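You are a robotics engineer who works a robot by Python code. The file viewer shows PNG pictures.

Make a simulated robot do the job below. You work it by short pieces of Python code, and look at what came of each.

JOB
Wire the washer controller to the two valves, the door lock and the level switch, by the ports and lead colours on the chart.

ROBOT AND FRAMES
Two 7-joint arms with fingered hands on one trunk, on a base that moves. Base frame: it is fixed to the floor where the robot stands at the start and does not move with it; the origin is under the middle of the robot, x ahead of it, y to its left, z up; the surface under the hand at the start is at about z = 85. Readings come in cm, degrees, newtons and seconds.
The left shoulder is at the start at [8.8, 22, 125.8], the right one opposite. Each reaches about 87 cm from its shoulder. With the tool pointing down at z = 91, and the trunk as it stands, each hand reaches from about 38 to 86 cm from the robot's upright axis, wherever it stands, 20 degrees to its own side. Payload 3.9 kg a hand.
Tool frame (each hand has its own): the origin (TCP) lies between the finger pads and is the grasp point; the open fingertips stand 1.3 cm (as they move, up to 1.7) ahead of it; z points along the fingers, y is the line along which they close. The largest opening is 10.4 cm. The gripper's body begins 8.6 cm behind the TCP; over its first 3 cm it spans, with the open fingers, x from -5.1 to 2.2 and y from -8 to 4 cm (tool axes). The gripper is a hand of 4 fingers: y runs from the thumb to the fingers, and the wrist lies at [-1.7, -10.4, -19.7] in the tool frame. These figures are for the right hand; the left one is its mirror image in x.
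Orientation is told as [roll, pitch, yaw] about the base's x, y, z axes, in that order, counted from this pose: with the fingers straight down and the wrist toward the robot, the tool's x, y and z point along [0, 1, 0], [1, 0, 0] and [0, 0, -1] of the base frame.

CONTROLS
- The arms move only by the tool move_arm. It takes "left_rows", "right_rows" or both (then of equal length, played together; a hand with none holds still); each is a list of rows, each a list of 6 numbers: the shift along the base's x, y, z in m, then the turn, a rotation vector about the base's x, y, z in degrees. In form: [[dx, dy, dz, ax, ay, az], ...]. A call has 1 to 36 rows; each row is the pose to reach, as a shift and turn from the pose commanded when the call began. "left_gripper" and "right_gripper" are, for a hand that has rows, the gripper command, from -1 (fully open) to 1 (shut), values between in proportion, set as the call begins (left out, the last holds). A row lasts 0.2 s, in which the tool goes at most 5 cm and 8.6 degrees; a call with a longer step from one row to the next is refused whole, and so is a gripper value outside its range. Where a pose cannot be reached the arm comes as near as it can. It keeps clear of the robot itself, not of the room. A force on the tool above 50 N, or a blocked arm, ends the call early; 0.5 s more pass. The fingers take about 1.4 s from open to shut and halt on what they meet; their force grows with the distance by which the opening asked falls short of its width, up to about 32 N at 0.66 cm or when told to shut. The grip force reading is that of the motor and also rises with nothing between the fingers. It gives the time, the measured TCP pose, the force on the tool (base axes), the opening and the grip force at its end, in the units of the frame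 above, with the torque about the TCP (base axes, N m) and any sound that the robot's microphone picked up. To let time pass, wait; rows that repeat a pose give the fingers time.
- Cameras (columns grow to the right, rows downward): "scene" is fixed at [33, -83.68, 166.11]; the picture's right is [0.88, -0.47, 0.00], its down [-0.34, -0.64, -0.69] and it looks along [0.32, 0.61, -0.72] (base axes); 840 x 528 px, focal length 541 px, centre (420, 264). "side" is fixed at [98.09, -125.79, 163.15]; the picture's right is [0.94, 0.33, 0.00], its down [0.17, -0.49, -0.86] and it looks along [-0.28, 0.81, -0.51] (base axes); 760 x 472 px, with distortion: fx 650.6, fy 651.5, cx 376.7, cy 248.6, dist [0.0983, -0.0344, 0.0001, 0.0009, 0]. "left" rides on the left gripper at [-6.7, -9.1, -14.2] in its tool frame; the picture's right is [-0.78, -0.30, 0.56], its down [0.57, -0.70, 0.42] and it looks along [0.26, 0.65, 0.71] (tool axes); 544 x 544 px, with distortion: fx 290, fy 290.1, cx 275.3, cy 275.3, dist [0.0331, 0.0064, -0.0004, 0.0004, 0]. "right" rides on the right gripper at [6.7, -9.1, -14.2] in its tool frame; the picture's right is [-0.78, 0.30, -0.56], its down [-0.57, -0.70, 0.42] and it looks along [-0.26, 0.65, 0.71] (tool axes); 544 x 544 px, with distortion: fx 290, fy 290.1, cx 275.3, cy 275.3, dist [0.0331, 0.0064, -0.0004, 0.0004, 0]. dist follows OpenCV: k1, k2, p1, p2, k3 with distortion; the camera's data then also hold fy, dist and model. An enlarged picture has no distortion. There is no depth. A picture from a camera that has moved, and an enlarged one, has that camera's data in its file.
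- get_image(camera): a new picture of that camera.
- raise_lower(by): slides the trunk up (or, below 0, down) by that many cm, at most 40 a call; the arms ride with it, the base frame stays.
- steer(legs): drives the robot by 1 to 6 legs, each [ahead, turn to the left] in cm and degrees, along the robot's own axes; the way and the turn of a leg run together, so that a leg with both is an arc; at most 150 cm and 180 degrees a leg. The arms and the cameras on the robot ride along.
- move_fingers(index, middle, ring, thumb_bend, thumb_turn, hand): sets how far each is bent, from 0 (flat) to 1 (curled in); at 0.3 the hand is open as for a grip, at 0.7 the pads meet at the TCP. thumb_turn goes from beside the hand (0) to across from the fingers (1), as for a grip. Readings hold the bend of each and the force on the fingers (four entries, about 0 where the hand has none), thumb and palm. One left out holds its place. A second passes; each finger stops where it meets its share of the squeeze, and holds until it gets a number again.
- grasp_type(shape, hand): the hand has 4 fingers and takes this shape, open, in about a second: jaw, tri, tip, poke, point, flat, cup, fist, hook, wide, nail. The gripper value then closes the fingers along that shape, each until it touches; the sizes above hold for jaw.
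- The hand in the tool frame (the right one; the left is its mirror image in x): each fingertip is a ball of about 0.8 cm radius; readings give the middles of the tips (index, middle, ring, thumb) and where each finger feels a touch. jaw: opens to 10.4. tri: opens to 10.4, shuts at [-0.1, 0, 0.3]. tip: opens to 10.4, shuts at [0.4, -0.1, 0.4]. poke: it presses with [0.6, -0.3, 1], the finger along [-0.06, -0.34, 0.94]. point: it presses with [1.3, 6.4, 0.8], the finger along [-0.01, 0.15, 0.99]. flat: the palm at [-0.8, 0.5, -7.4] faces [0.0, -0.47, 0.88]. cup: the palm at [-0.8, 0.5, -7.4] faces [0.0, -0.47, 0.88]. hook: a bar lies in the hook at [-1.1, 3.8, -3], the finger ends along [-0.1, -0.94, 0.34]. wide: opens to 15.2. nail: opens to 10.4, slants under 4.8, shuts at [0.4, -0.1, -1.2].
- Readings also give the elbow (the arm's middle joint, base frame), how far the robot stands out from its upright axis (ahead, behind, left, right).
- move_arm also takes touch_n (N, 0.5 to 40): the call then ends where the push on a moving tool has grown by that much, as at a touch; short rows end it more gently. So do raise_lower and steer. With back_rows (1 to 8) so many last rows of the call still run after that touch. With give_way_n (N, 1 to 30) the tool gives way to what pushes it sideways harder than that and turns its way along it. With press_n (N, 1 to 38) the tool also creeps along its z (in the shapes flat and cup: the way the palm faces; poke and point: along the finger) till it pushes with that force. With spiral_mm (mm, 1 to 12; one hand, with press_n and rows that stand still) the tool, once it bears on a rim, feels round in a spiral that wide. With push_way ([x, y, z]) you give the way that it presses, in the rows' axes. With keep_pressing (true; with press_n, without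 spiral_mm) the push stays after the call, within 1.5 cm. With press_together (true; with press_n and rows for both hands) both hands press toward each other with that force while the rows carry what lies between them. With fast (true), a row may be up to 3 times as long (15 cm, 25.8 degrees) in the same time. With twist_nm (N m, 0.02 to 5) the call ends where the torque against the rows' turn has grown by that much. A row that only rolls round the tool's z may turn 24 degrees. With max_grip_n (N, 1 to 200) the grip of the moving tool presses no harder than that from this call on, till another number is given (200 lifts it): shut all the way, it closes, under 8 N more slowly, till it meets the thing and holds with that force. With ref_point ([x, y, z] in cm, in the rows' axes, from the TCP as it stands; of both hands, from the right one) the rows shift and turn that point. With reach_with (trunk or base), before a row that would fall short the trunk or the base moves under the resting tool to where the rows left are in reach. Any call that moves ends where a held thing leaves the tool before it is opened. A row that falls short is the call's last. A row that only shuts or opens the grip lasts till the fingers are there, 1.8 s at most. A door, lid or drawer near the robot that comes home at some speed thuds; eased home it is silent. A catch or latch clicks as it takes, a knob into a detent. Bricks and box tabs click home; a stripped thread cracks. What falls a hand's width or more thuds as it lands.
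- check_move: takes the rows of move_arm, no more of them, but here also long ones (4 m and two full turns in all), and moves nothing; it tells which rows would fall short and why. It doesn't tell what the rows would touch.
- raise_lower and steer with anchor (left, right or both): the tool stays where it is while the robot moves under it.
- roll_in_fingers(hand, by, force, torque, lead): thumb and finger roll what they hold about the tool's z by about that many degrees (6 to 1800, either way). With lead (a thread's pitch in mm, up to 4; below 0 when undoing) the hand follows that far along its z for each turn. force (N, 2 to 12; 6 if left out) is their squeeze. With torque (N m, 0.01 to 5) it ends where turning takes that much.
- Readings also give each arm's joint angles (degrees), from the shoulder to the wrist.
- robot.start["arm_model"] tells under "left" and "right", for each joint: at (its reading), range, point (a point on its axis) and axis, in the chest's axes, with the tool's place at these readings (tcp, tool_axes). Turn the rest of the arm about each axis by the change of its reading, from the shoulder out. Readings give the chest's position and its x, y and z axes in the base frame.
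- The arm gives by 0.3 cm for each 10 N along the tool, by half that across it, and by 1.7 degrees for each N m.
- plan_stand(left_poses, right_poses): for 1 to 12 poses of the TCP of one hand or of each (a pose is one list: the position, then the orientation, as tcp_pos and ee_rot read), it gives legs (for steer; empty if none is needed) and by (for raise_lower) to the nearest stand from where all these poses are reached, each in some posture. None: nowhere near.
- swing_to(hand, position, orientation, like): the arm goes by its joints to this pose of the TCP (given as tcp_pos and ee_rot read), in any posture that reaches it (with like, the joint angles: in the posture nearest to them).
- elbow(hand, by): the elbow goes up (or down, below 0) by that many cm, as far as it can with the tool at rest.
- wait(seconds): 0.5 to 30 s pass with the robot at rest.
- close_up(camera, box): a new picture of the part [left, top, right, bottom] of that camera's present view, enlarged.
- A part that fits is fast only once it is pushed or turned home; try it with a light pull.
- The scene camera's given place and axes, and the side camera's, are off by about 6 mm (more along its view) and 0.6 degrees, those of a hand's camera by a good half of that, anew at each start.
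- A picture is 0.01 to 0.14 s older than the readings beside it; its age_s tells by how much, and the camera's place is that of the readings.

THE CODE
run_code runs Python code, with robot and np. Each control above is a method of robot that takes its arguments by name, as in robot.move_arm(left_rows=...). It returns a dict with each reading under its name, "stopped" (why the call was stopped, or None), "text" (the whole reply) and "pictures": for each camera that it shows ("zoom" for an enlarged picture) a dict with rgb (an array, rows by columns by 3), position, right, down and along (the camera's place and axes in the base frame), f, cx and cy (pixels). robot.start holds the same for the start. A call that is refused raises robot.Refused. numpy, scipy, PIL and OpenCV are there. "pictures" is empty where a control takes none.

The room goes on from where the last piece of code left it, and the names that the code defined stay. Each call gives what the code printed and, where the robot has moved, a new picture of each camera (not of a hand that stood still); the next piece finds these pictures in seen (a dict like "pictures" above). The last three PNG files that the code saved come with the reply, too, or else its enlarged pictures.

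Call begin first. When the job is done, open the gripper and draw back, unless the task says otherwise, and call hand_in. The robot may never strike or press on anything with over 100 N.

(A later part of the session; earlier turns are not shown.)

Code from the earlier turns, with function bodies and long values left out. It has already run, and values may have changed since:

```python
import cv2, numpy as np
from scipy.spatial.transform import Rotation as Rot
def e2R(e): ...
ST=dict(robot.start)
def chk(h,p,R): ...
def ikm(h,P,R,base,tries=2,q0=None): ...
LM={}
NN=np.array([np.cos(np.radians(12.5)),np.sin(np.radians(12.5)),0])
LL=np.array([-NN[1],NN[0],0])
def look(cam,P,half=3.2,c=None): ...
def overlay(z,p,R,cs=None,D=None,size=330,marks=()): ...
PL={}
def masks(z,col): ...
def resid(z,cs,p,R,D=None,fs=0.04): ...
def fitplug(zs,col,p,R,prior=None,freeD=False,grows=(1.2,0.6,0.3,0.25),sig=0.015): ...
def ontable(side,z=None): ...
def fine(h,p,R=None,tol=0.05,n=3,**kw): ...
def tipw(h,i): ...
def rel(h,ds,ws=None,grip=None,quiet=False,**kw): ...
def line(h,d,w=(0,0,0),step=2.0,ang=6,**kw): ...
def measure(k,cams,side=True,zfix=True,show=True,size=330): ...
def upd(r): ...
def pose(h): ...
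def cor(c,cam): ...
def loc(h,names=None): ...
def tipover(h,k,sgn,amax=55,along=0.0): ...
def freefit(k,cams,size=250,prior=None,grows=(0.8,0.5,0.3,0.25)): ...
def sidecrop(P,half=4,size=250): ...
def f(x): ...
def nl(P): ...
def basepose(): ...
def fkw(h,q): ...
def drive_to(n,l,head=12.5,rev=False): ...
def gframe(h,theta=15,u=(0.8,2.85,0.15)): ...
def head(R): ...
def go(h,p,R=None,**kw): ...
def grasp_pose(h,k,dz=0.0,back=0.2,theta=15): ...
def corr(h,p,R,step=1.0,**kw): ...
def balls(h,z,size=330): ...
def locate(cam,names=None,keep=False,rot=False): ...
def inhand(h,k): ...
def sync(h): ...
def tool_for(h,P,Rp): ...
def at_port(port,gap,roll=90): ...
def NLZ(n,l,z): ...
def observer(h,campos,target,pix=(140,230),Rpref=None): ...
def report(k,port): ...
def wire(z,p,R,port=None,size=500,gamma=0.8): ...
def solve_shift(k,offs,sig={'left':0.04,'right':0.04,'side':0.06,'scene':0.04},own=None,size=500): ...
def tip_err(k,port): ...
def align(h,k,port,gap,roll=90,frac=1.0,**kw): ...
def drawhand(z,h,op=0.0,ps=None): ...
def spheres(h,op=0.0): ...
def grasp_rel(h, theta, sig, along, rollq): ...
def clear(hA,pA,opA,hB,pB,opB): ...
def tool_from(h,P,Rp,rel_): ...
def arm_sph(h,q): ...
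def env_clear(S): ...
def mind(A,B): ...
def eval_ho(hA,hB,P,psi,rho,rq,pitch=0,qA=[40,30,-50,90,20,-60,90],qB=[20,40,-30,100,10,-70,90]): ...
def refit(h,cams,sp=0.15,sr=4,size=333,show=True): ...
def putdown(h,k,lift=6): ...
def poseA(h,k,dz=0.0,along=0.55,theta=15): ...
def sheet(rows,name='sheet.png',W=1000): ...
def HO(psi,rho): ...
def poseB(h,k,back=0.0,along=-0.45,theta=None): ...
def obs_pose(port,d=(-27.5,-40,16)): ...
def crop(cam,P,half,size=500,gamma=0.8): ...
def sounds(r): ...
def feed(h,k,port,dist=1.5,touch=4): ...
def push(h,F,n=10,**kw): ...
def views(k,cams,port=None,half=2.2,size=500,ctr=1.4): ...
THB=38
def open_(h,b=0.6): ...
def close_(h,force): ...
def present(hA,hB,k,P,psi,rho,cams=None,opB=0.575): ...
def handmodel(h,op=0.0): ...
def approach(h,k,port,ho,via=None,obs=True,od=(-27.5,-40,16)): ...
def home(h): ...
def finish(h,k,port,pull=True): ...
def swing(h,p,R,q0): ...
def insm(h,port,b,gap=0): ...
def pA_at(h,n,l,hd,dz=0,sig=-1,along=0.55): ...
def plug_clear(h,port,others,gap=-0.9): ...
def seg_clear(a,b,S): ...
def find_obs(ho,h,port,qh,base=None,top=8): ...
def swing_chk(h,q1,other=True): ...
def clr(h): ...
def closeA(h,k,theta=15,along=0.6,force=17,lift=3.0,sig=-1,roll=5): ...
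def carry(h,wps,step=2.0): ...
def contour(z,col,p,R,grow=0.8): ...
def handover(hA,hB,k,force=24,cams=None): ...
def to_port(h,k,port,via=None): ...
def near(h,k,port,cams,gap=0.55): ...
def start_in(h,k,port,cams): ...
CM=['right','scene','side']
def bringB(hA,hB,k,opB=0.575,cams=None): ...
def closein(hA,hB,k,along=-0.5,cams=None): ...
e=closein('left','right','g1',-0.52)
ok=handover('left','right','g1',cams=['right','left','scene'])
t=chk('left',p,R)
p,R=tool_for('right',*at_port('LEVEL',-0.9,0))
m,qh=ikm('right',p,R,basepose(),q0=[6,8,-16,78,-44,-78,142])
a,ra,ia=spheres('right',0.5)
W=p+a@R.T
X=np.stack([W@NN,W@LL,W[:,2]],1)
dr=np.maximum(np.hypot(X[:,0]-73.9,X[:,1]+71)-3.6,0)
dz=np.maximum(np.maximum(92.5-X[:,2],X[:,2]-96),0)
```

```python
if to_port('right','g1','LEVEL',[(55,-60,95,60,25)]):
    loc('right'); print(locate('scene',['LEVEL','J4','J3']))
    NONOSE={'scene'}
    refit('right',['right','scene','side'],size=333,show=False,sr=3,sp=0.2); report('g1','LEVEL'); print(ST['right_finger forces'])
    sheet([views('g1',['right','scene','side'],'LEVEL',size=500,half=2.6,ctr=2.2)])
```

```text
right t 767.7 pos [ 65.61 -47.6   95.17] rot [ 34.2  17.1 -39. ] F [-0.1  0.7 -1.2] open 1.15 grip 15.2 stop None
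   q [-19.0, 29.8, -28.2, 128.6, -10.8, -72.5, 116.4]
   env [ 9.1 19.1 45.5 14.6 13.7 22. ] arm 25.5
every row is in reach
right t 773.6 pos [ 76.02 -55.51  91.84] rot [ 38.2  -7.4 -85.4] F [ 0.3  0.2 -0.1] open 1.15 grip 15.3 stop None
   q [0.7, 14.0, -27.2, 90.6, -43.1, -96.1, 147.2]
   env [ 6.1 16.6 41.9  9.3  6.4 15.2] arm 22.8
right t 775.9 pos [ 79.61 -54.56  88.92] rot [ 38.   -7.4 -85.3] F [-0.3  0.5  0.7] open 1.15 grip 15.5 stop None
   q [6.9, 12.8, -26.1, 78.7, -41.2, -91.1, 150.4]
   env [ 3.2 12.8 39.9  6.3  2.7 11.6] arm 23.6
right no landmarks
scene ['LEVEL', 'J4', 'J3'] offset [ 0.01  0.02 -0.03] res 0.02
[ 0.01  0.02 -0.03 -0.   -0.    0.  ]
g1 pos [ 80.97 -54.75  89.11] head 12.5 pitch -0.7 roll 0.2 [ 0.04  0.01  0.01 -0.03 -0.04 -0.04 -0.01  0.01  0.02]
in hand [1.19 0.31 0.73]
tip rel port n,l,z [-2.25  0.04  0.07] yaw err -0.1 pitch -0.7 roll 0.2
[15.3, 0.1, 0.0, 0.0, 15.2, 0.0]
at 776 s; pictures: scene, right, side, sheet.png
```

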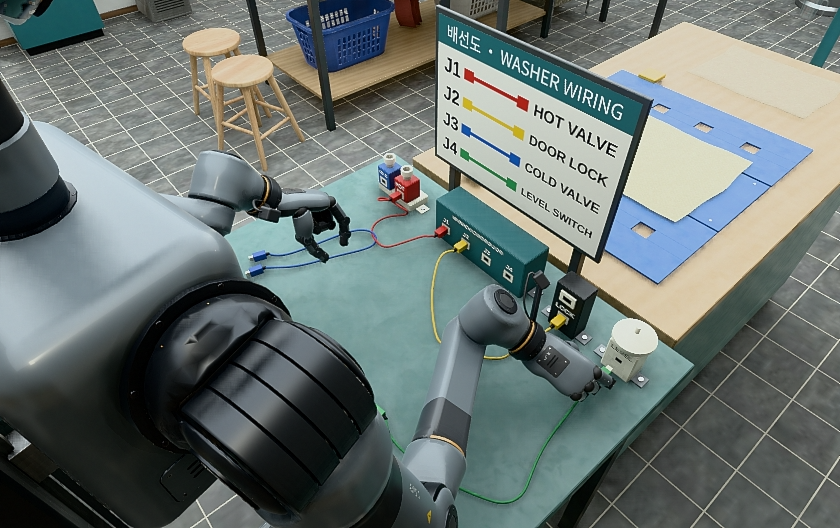

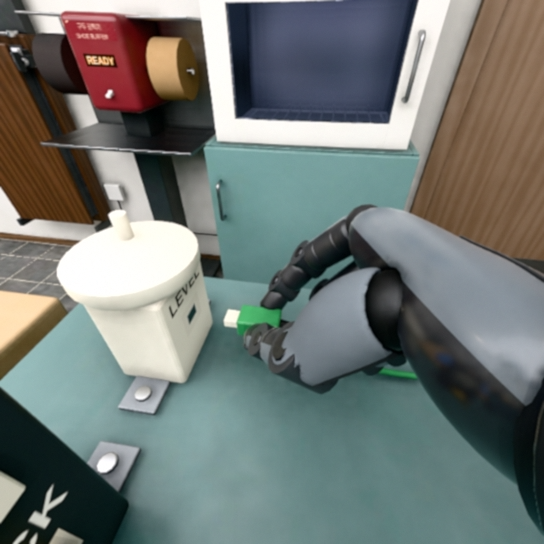

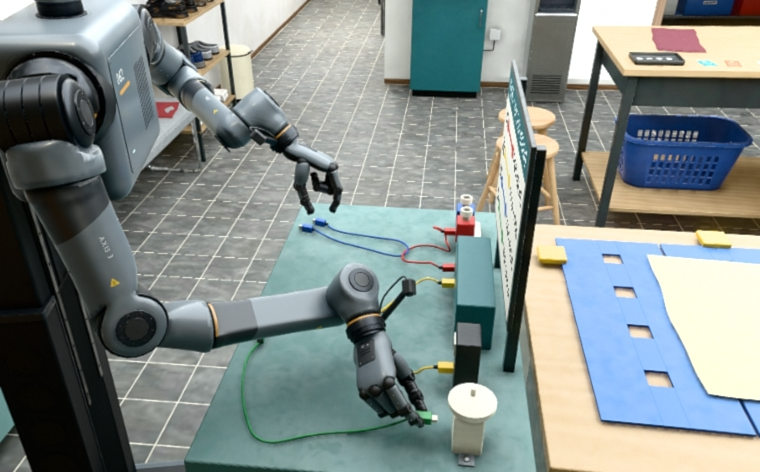

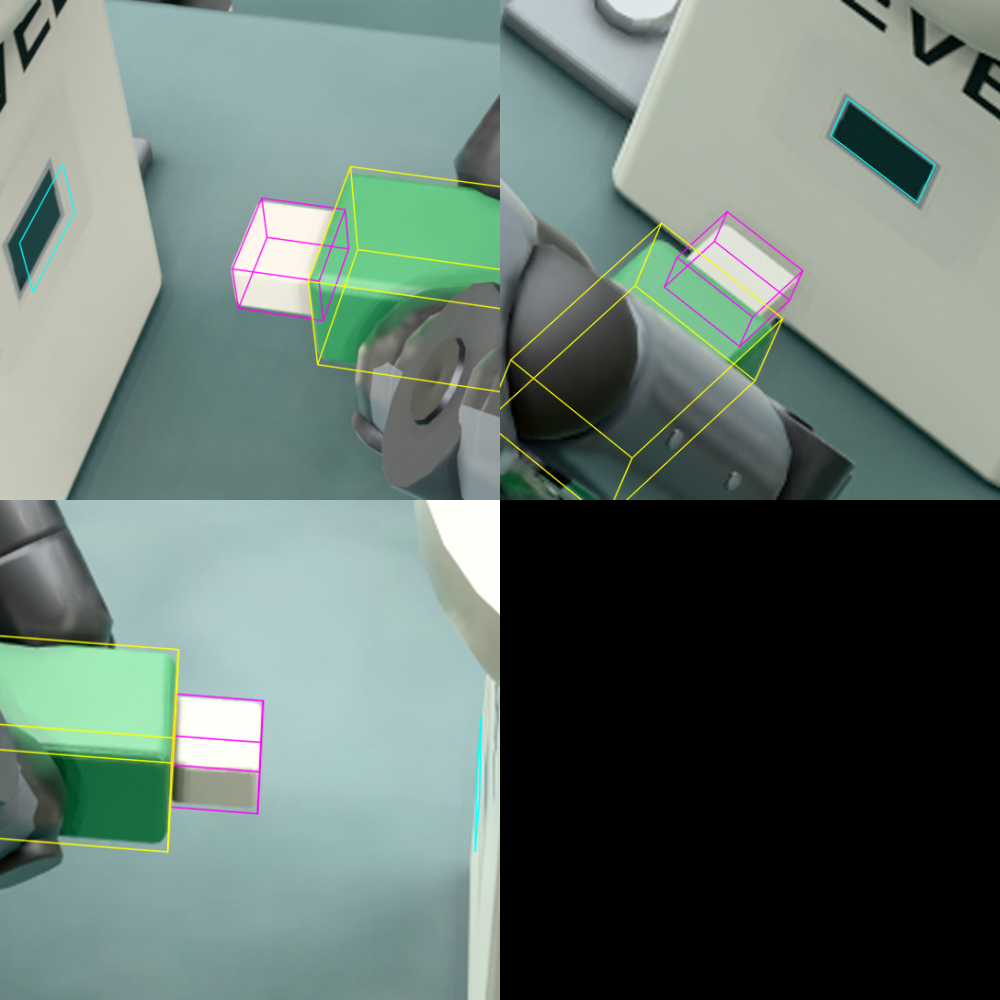

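```python
near('right','g1','LEVEL',CM)
```

```text
right t 777.2 pos [ 81.4  -54.23  88.9 ] rot [ 37.3  -7.5 -85.2] F [ 0.3  0.4 -0.2] open 1.15 grip 15.2 stop None
right no landmarks
at 777 s; pictures: scene, right, side, sheet.png
```

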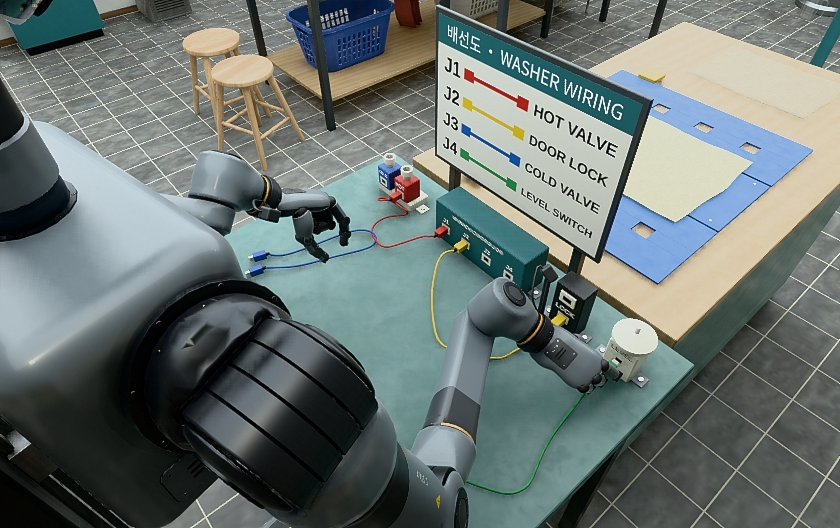

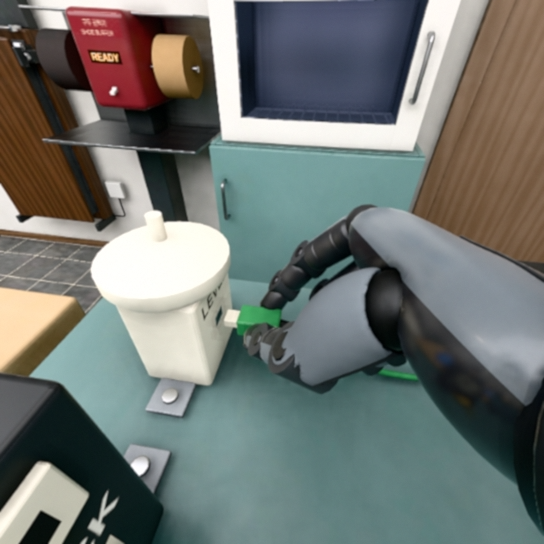

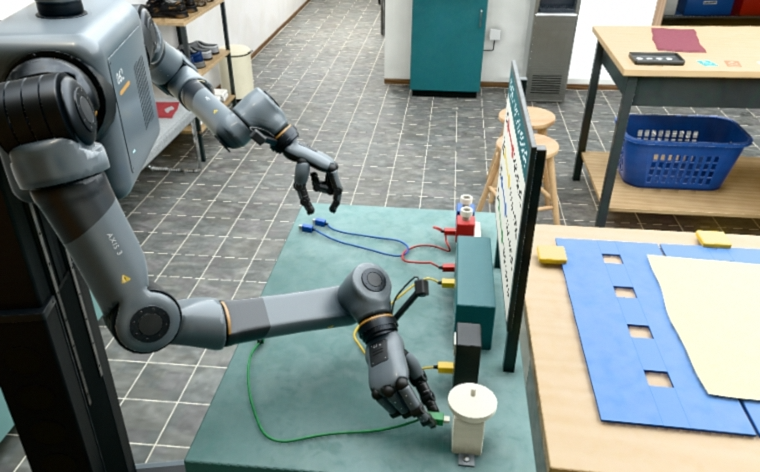

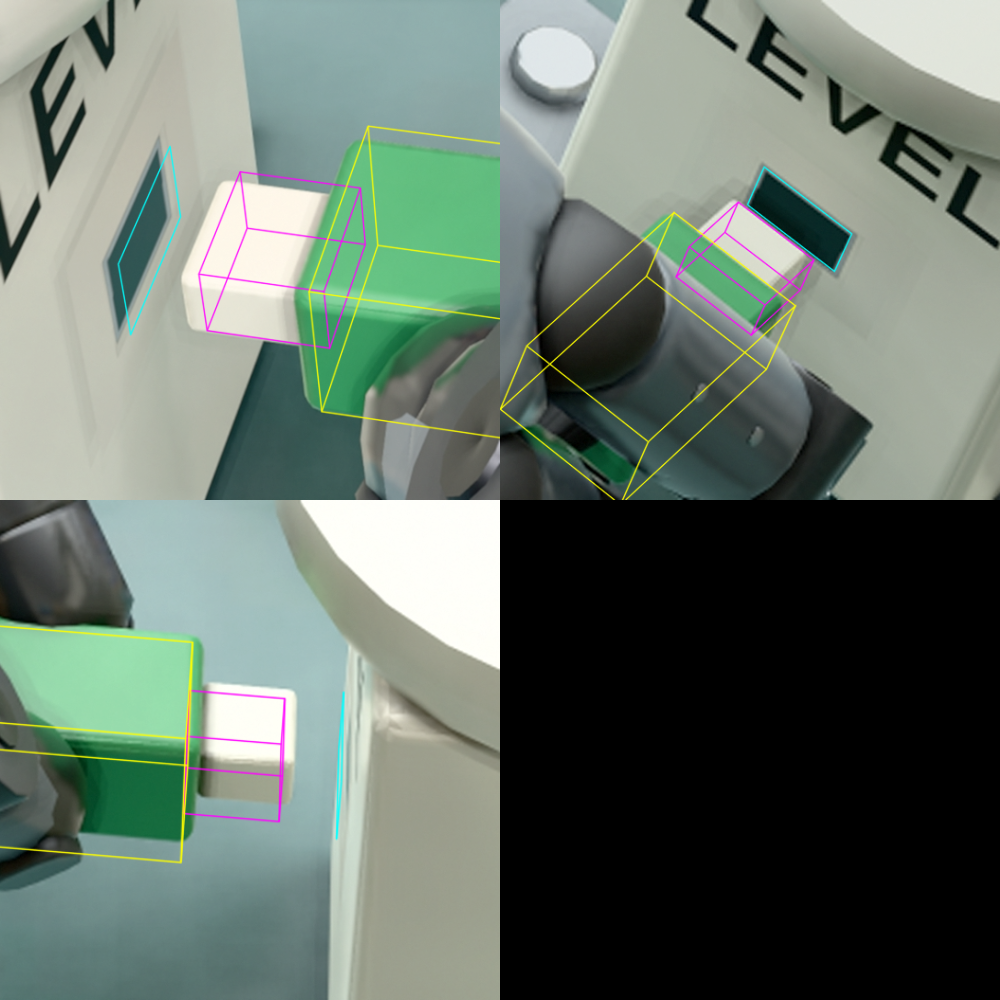

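```python
solve_shift('g1',{'right':(-6,6),'scene':(-2,-5),'side':(8,-13)})
start_in('right','g1','LEVEL',CM)
```

```text
shift n,l,z [0.03 0.07 0.03] res [-0.26 -0.31 -0.31 -0.55 -0.69  0.91]
right t 781.8 pos [ 82.11 -53.92  88.92] rot [ 37.3  -7.5 -85.2] F [-0.6  0.1  0.3] open 1.15 grip 15.5 stop stopped in row 18 (right hand): the force on the tool changed by as much as was asked; the commanded pose now lies on the row's line, as far along as the tool got
moved [ 0.71  0.16 -0.03] gap was 0.52 [15.4, 0.0, 0.0, 0.1, 15.4, 0.0] []
push 8 moved [ 0.22 -0.21 -0.02] F [-5.44  0.25  0.59] [15.9, 0.0, 0.1, 0.1, 16.3, 0.1] None []
right no landmarks
at 784 s; pictures: scene, right, side, sheet.png
```

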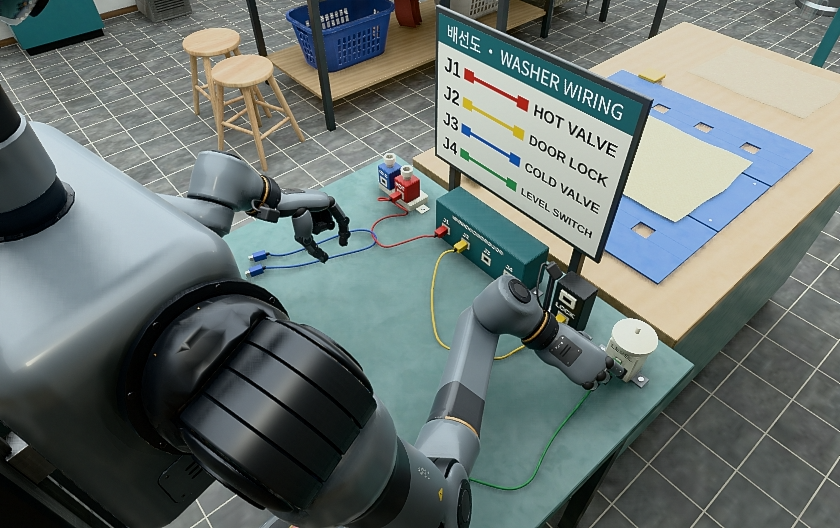

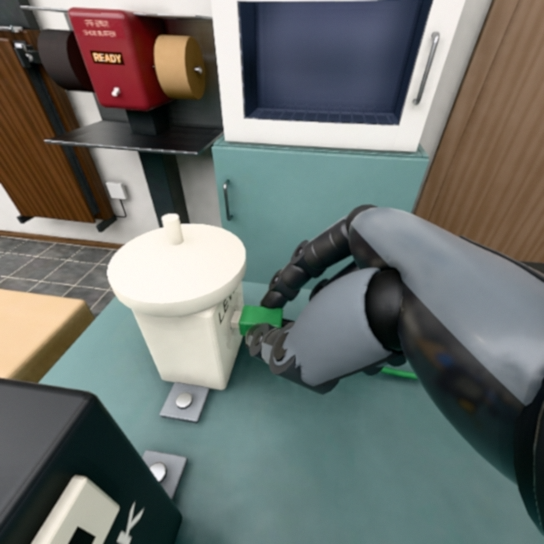

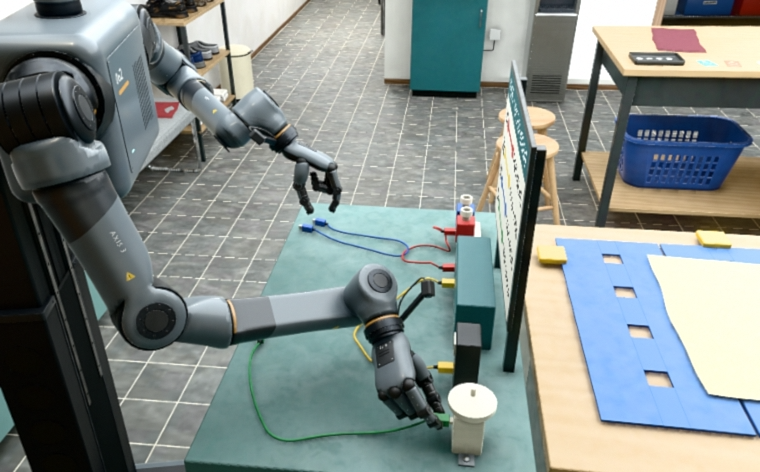

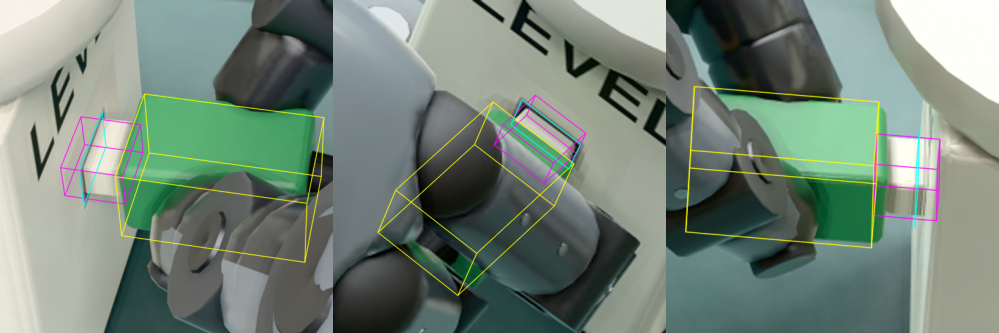

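```python
ok=home('right'); print(ok, ST['right_touch'])
PL['g1']=at_port('LEVEL',-0.9,0)
sheet([views('g1',CM,'LEVEL',size=333,half=2.4,ctr=0.5)])
```

```text
push 12 moved [ 0.27 -0.05  0.06] F [-10.21   0.16   1.09] [16.2, 0.0, 0.0, 0.0, 17.4, 0.1] None []
push 16 moved [0.59 0.12 0.01] F [-13.07   0.89   0.93] [16.3, 0.0, 0.0, 0.0, 18.6, 0.0] None ['heard: snap']
push 14 moved [ 0.    0.01 -0.01] F [-14.25   1.51   0.69] [16.2, 0.0, 0.1, 0.0, 18.5, 0.0] None []
True [[0.8, 1.44, 0.28], None, None, [0.56, -0.08, 0.03]]
at 790 s; pictures: scene, right, side, sheet.png
```

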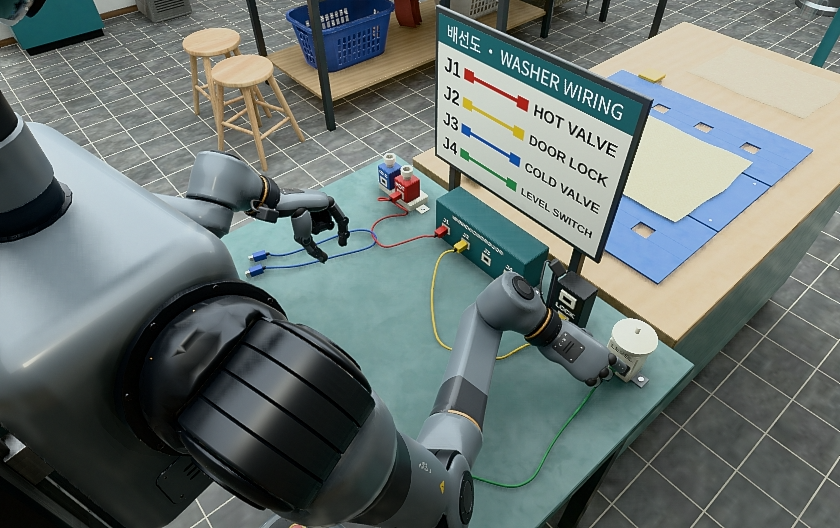

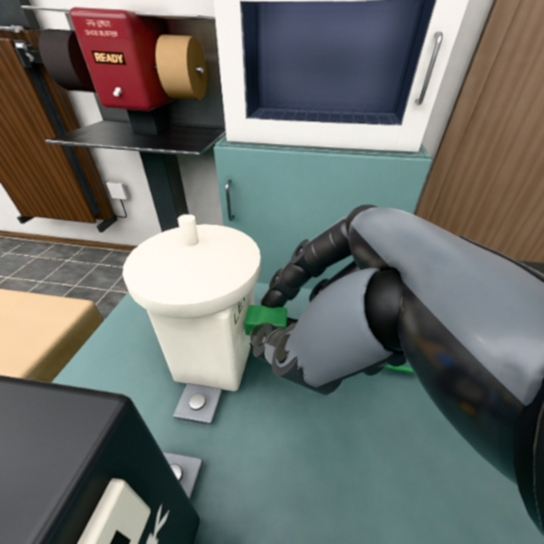

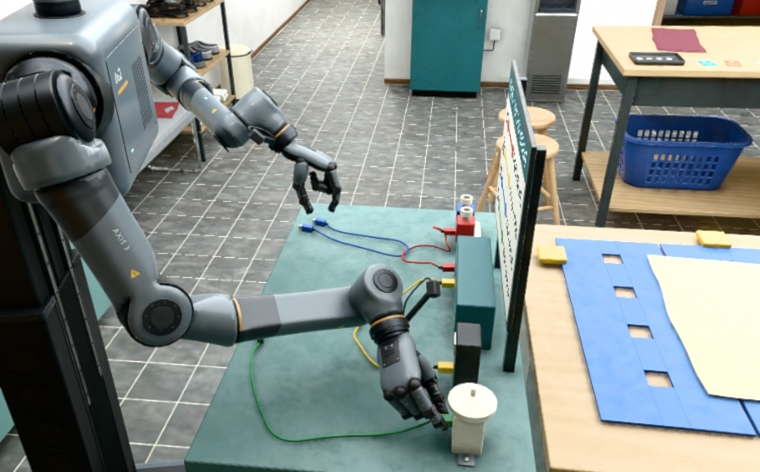

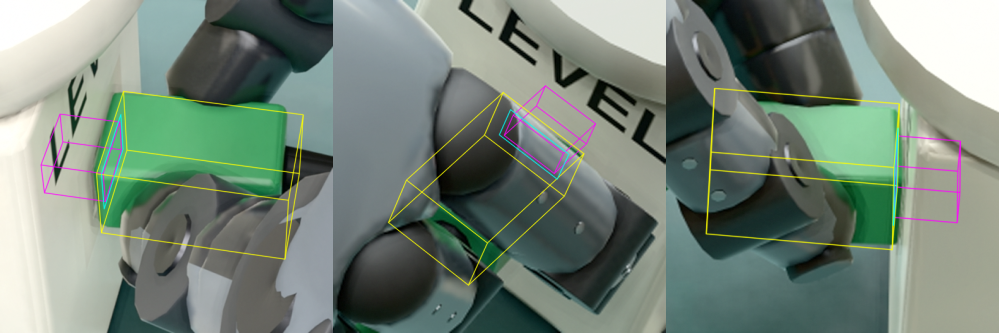

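```python
finish('right','g1','LEVEL'); loc('right')
T=views('g1',CM,'LEVEL',size=333,half=2.6,ctr=0.5); sheet([T])
p,R=NLZ(60,-68,109),e2R([12,-8,-20]); t=chk('right',p,R); print(t[:t.find('\n')][:200])
line('right',NLZ(-4,0,6),step=2,touch_n=5)
go('right',p,R,step=3); clr('right')
r=upd(robot.elbow(hand='right',by=10)); print(ST['right_joint angles'],ST['right_elbow']); clr('right')
```

```text
pull moved [-0.35  0.2  -0.18] F [ 4.08  1.76 -0.1 ] []
F [-2.64  3.35 -0.2 ] []
3.65 None []
right t 795.9 pos [ 82.13 -54.12  91.29] rot [ 37.2  -7.4 -85.2] F [-0.6  0.3 -0.1] open 3.74 grip 0.1 stop None
[]
right t 798.9 pos [ 78.18 -54.95  96.21] rot [ 37.2  -7.4 -85.2] F [ 0.2  0.1 -0.4] open 3.74 grip 0.1 stop None
[]
right no landmarks
every row is in reach
right t 802.2 pos [ 74.09 -55.71 102.27] rot [ 37.2  -7.4 -85.2] F [0.3 0.  0.9] open 3.74 grip 0.1 stop None
right t 804.4 pos [ 73.43 -53.46 109.07] rot [ 12.4  -8.5 -19.6] F [0.6 0.  0.1] open 3.74 grip 0.1 stop None
   q [-2.9, 29.3, -15.3, 134.2, -10.1, -93.5, 69.5]
   env [19.6 24.4 52.1 15.2 14.  15.4] arm 27.5
[1.3, 60.5, -24.4, 137.8, 7.4, -90.6, 96.6] [45.4, -85.62, 118.91]
   env [22.7 24.4 52.1 15.2 14.  15.3] arm 27.6
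at 806 s; pictures: scene, right, side, sheet.png
```

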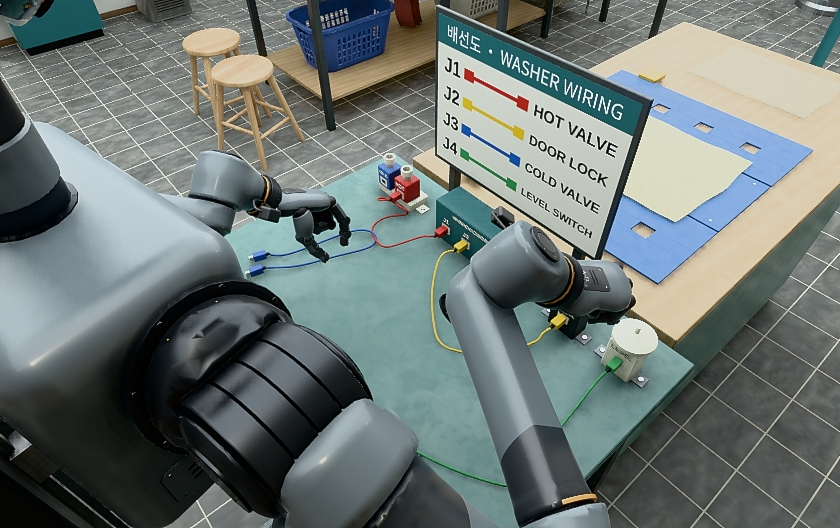

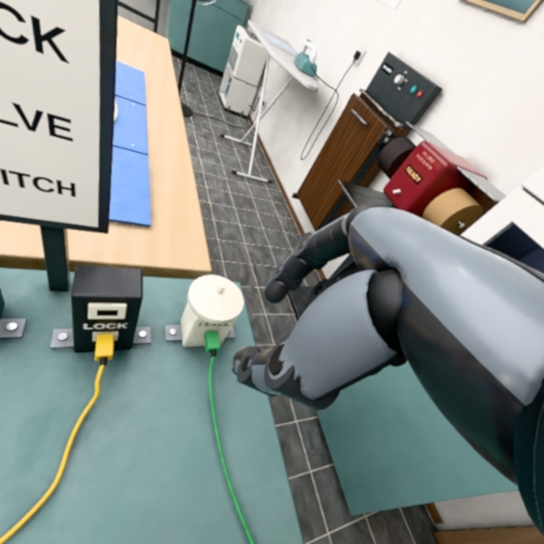

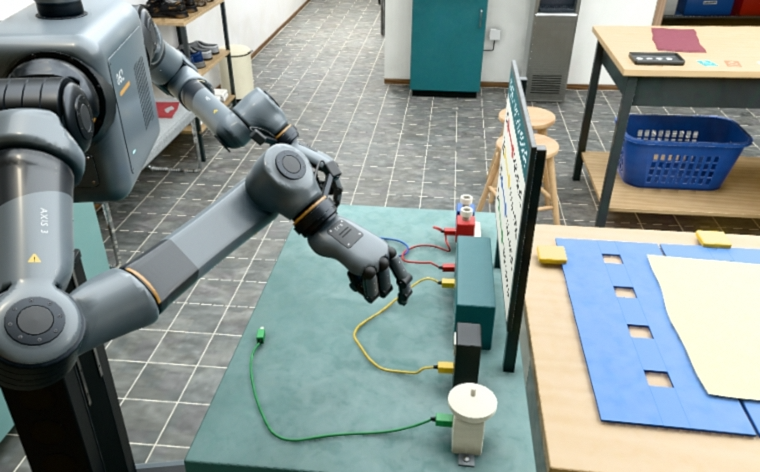

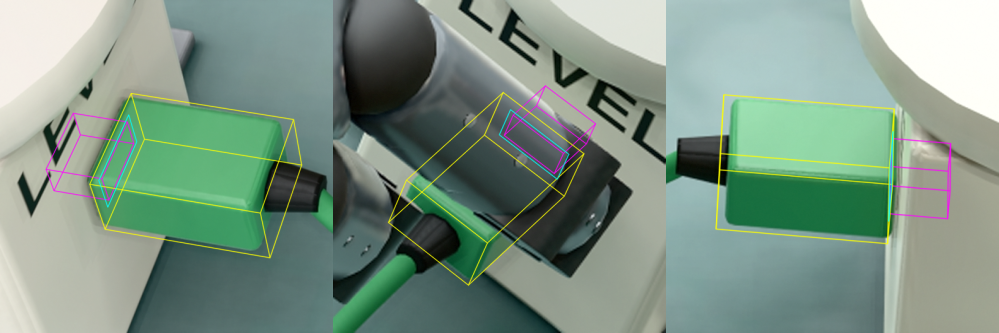

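```python
def plug_clear2(h,port,others,Q,q):
    P,Rp=at_port(port,-0.9,0); R=Rp@Q.T; p=P-R@q; out={}
    for op in(0.9,2.6):
        a,ra,ia=spheres(h,op); W=p+a@R.T+(LL*(0.3 if h=='left' else -0.3))
        for o in others:
            pts=np.array([LM[o]-NN*t for t in np.linspace(0.5,7,14)]); rr=np.r_[[0.95]*6,[0.4]*8]
            D=(np.linalg.norm(W[:,None]-pts[None],axis=2)-ra[:,None]-rr[None]); i,j=np.unravel_index(D.argmin(),D.shape)
            out[o,op]=(round(float(D.min()),1),int(ia[i]),int(j))
    return out
for h,port,oth in(('left','J3',['J2','J4']),('right','J4',['J3']),('left','COLD',['HOT'])):
    A=grasp_rel(h,THB,1,-0.5,0); Q=A[1].T; q=-Q@A[0]
    print(h,port,plug_clear2(h,port,oth,Q,q))
measure('g2',['side'],show=False)
b=basepose()
for dh in(0,8,12):
    bb=b.copy(); bb[2]+=dh
    m,q=ikm('left',*poseA('left','g2'),bb,q0=[5,27,-74,108,-25,-59,84]); m2,q2=insm('right','J4',bb,-0.9); print(dh,round(m),q.round(0),round(m2),q2.round(0))
```

```text
left J3 {('J2', 0.9): (1.6, 0, 5), ('J4', 0.9): (1.5, 10, 5), ('J2', 2.6): (1.1, 1, 5), ('J4', 2.6): (1.0, 10, 5)}
right J4 {('J3', 0.9): (1.6, 10, 5), ('J3', 2.6): (1.0, 10, 5)}
left COLD {('HOT', 0.9): (1.7, 10, 5), ('HOT', 2.6): (1.2, 10, 5)}
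g2 ['side'] pos [ 45.84 -41.69  85.82] head 111.1 pitch 0.0 roll 90.0 n,l 35.73 -50.62 [ 0.  0. -0.]
0 33 [ -7.  27. -74. 111. -37. -61.  88.] 8 [ 35. -12. -33.  39. -39. -91. 164.]
8 35 [ -3.  23. -78. 109. -34. -60.  83.] 12 [ 25.  -8. -23.  51. -47. -93. 160.]
12 37 [  1.  22. -81. 107. -32. -60.  83.] 14 [ 22.  -7. -18.  57. -50. -93. 158.]
at 806 s; pictures: 2499_zoom.png
```

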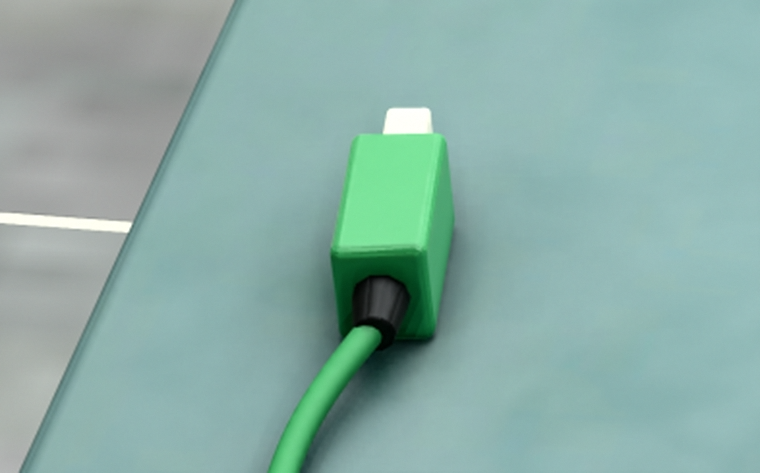

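```python
r=upd(robot.steer(legs=[[0,12]])); print(r['stopped'],basepose()); clr('left'); clr('right')
p,R=NLZ(60,-66,110),e2R([12,-8,-8]); go('right',p,R,step=3); clr('right')
open_('left',0.61)
p,R=poseA('left','g2',13); t=chk('left',p,R); print(t[:t.find('\n')][:200])
if t.startswith('every'):
    go('left',p,R,step=3); clr('left')
    go('left',*poseA('left','g2',8),step=2,touch_n=5); clr('left')
    loc('left'); NONOSE=set(); measure('g2',['left'])
```

```text
None [ 16.33 -47.09  36.52 133.88]
   env [16.  30.9 30.2 45.8 53.9 36.4] arm 27.6
   env [22.7 16.4 41.3 12.7 16.2 12.1] arm 27.6
right t 808.7 pos [ 73.14 -51.66 110.16] rot [12.  -7.9 -8.1] F [ 0.9  0.3 -0.1] open 3.74 grip 0.1 stop None
   q [-17.4, 26.0, 2.2, 143.8, -2.2, -88.5, 57.0]
   env [19.9 23.7 51.4 15.5 14.9 14.7] arm 32.6
left hand would fall short: row 3 (row 3: the arm would meet the robot's body; short by 6.8 cm and 3.0 degrees; the last pose is in reach with the trunk moved by 5.0 cm; with reach_with the robot look
at 810 s; pictures: scene, right, left, side
```

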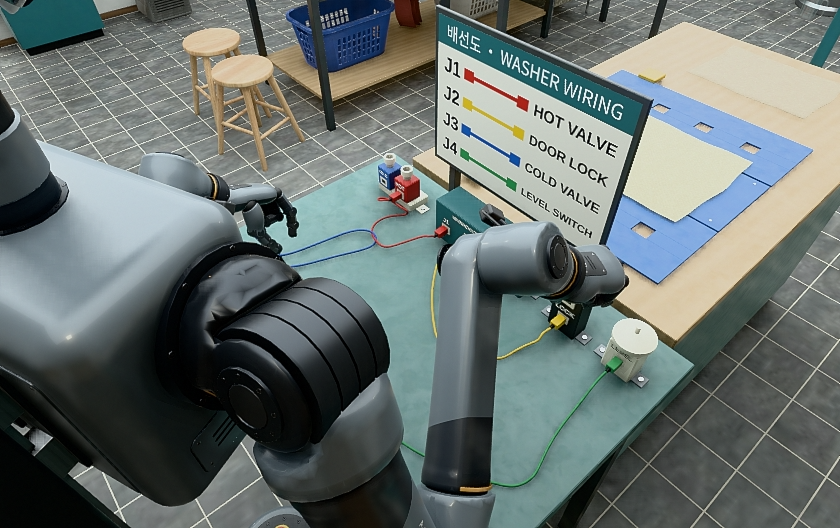

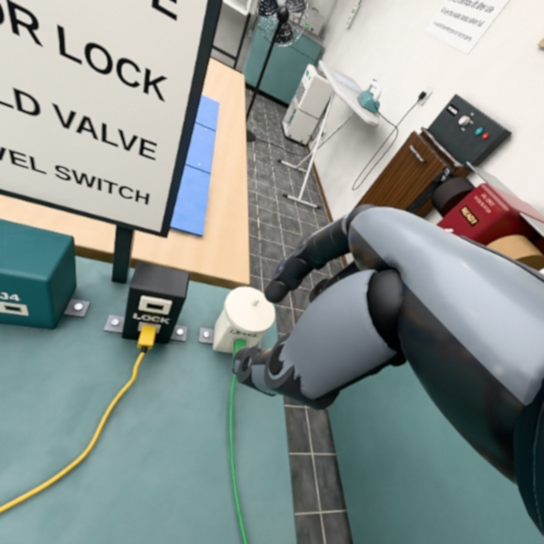

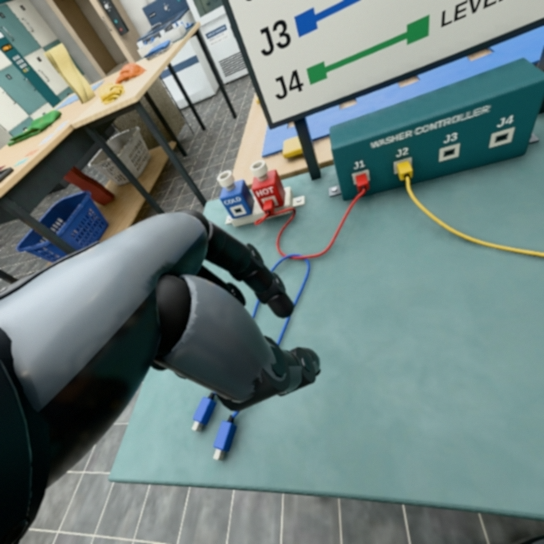

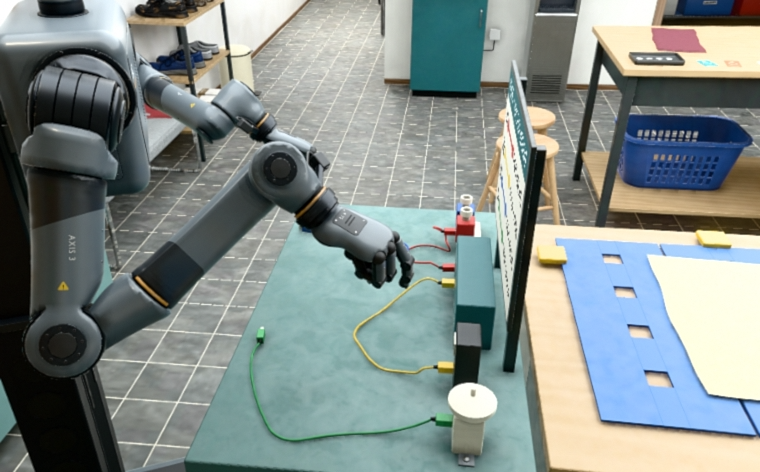

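```python
def chkpath(h,wps):
    p0,Ra=pose(h); rows=[]
    for p,R in wps: rows.append([float(x) for x in np.r_[(p-p0)/100,np.degrees(Rot.from_matrix(R@Ra.T).as_rotvec())]])
    t=robot.check_move(**{h+'_rows':rows})['text']; return t[:t.find('\n')][:400]
wp=[pA_at('left',44,-42,111,9),pA_at('left',40,-49,111,6),poseA('left','g2',4),poseA('left','g2',0)]
print(chkpath('left',wp))
r=upd(robot.elbow(hand='right',by=8)); print(ST['right_joint angles'],nl(np.array(ST['right_elbow'])))
print(chkpath('left',wp))
```

```text
every row is in reach
[-17.5, 26.0, 2.0, 143.9, -2.3, -88.4, 57.1] [ 20.38 -81.34 108.49]
every row is in reach
at 810 s; pictures: scene, side
```

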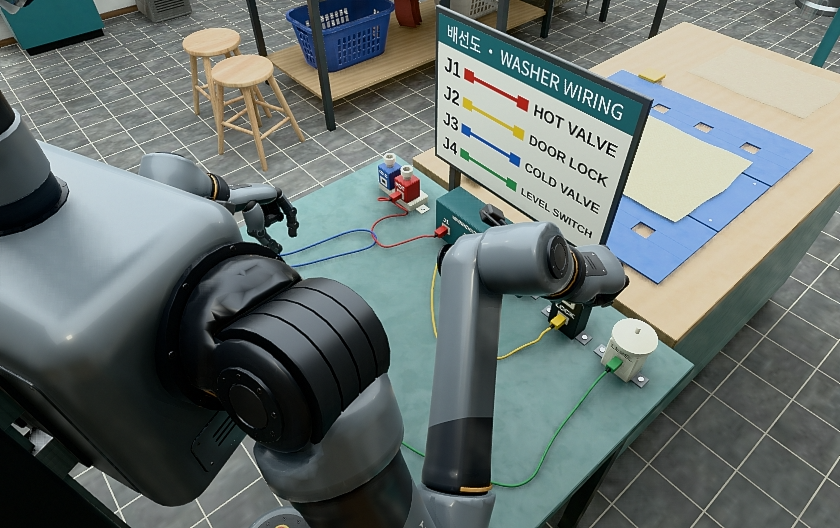

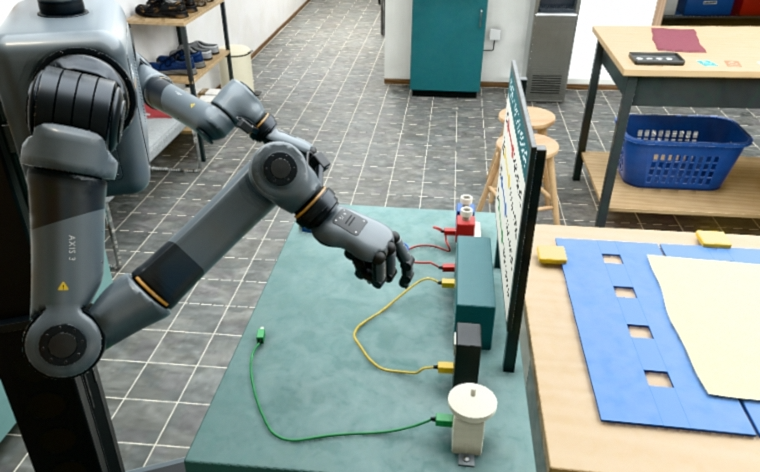

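```python
go('left',*wp[0],step=2.5,touch_n=5); clr('left')
go('left',*wp[1],step=2,touch_n=5); clr('left')
loc('left'); NONOSE=set(); measure('g2',['left'])
```

```text
left t 819.3 pos [ 51.66 -30.27  94.94] rot [-14.7  -3.1  21.7] F [-0.1 -0.6  0. ] open 2.59 grip 0.0 stop None
   q [16.0, 30.2, -70.5, 120.9, -7.7, -67.3, 73.9]
   env [ 9.  23.3 31.2 27.3 33.7 30.5] arm 21.2
left t 823.1 pos [ 49.62 -37.73  92.22] rot [-15.4  -3.2  21.8] F [0.2 0.5 0.6] open 2.59 grip 0.0 stop None
   q [11.5, 22.9, -79.0, 115.7, -19.3, -68.6, 79.6]
   env [ 6.4 26.9 38.1 28.  32.  34.4] arm 18.0
left ['gL', 'gR', 'COLD', 'J3', 'J4'] offset [-0.09 -0.07 -0.11] res 0.06
g2 ['left'] pos [ 45.87 -41.73  85.82] head 110.8 pitch 0.0 roll 90.4 n,l 35.75 -50.67 [-0. -0. -0.]
at 823 s; pictures: scene, left, side, sheet.png
```

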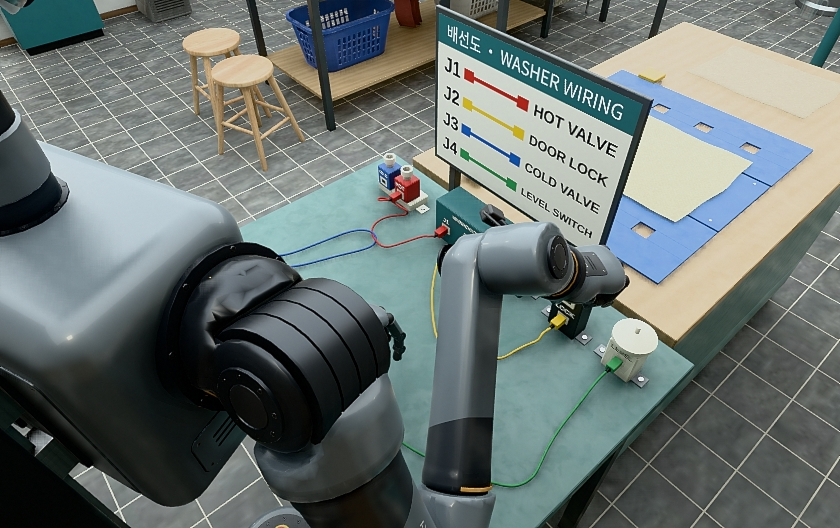

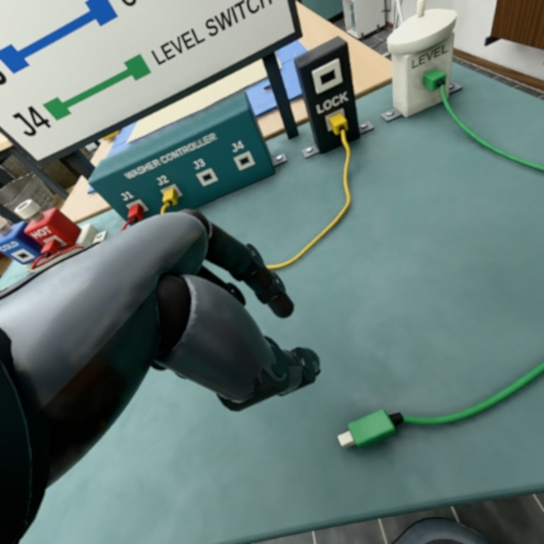

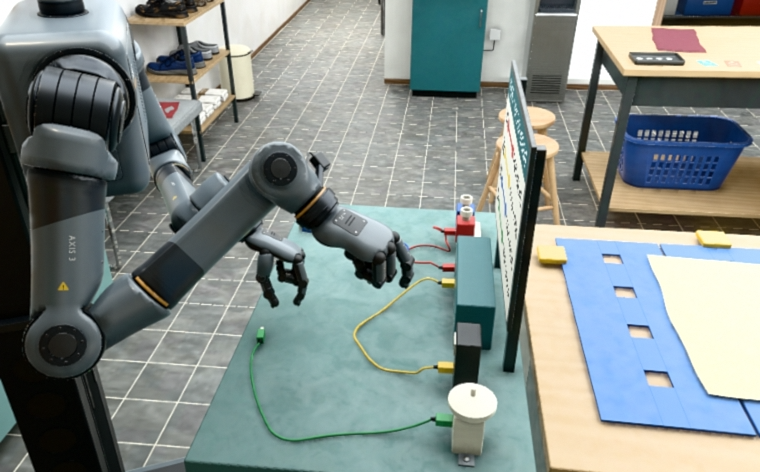

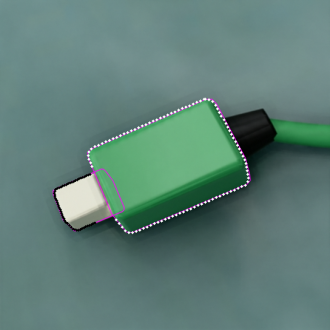

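```python
go('left',*poseA('left','g2',3),step=1.5,touch_n=4); clr('left'); loc('left')
ok=closeA('left','g2',along=0.7); print(ok)
if ok:
    loc('left'); refit('left',['left','side'],sp=0.3,sr=8)
    print('A tips in plug frame',[PL['g2'][1].T@(tipw('left',i)-PL['g2'][0]) for i in(0,3)])
    b=basepose()
    for (n,l) in((54,-44),(54,-50)):
        for psi in(97,110):
            print(n,l,end=' '); eval_ho('left','right',NLZ(n,l,96),psi,45,-90,qA=[30,10,-60,70,-60,-60,130])
```

```text
left t 825.9 pos [ 45.4  -40.13  89.38] rot [-15.1  -2.8  21.7] F [0.2 0.9 0. ] open 2.59 grip 0.2 stop None
   q [6.7, 24.6, -84.2, 113.9, -27.5, -66.6, 84.4]
   env [ 3.3 31.4 42.3 32.1 35.1 38.9] arm 18.6
left ['gL', 'gR', 'J3', 'J4'] offset [-0.14 -0.09  0.03] res 0.02
left t 827.4 pos [ 45.66 -40.16  86.53] rot [-14.6   1.2  21.6] F [-0.7  0.3 -0.2] open 2.59 grip 0.0 stop None
touch stopped in row 8  [[-0.42, 1.97, 1.24], None, None, None] z -0.4220368054724588
pre [-0.81, 1.6, 0.38] [-0.85, -1.77, 0.29] 1.92 [0.1, 0.0, 0.1, 0.0, 0.0, 0.1]
left closed [12.8, 0.0, 0.1, 0.0, 12.5, 0.0] [-0.89, 1.95, 0.41] [-0.73, -0.43, -0.1] [0.61, 1.0, 1.0, 0.67, 0.98] 0.92
left t 834.5 pos [ 45.72 -40.22  89.19] rot [-14.8   1.3  21.7] F [-0.4  0.3  0.1] open 0.92 grip 12.2 stop None
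[12.3, 0.0, 0.1, 0.1, 12.2, 0.0]
True
left ['J3', 'J4'] offset [-0.03  0.04  0.03] res 0.01
g2 pos [ 46.97 -41.28  89.05] head 100.2 pitch 1.0 roll 110.1 [ 0.01  0.02  0.02 -0.03 -0.02 -0.02]
in hand [-1.4   0.8   0.51]
A tips in plug frame [array([0.75, 0.33, 0.98]), array([ 0.55, -0.01, -1.42])]
54 -44 psi 97 rho 45 rq -90 m 34 22 [ 23.  30. -71.  89. -89. -29. 138.] [ -4.  38. -19. 122.  47. -76.  88.] env 8.9 8.4 arm 14.5
54 -44 psi 110 rho 45 rq -90 m 46 26 [ 17.  23. -71.  89. -80. -42. 122.] [  4.  48. -24. 118.  61. -72.  78.] env 8.9 8.4 arm 14.5
54 -50 psi 97 rho 45 rq -90 m 43 20 [ 23.  21. -75.  85. -84. -33. 129.] [-12.  41. -10. 124.  52. -76.  81.] env 8.9 8.4 arm 14.5
54 -50 psi 110 rho 45 rq -90 m 37 24 [ 19.  14. -76.  83. -78. -48. 119.] [ -4.  53. -16. 120.  67. -71.  72.] env 8.9 8.4 arm 14.5
at 835 s; pictures: scene, left, side, sheet.png
```

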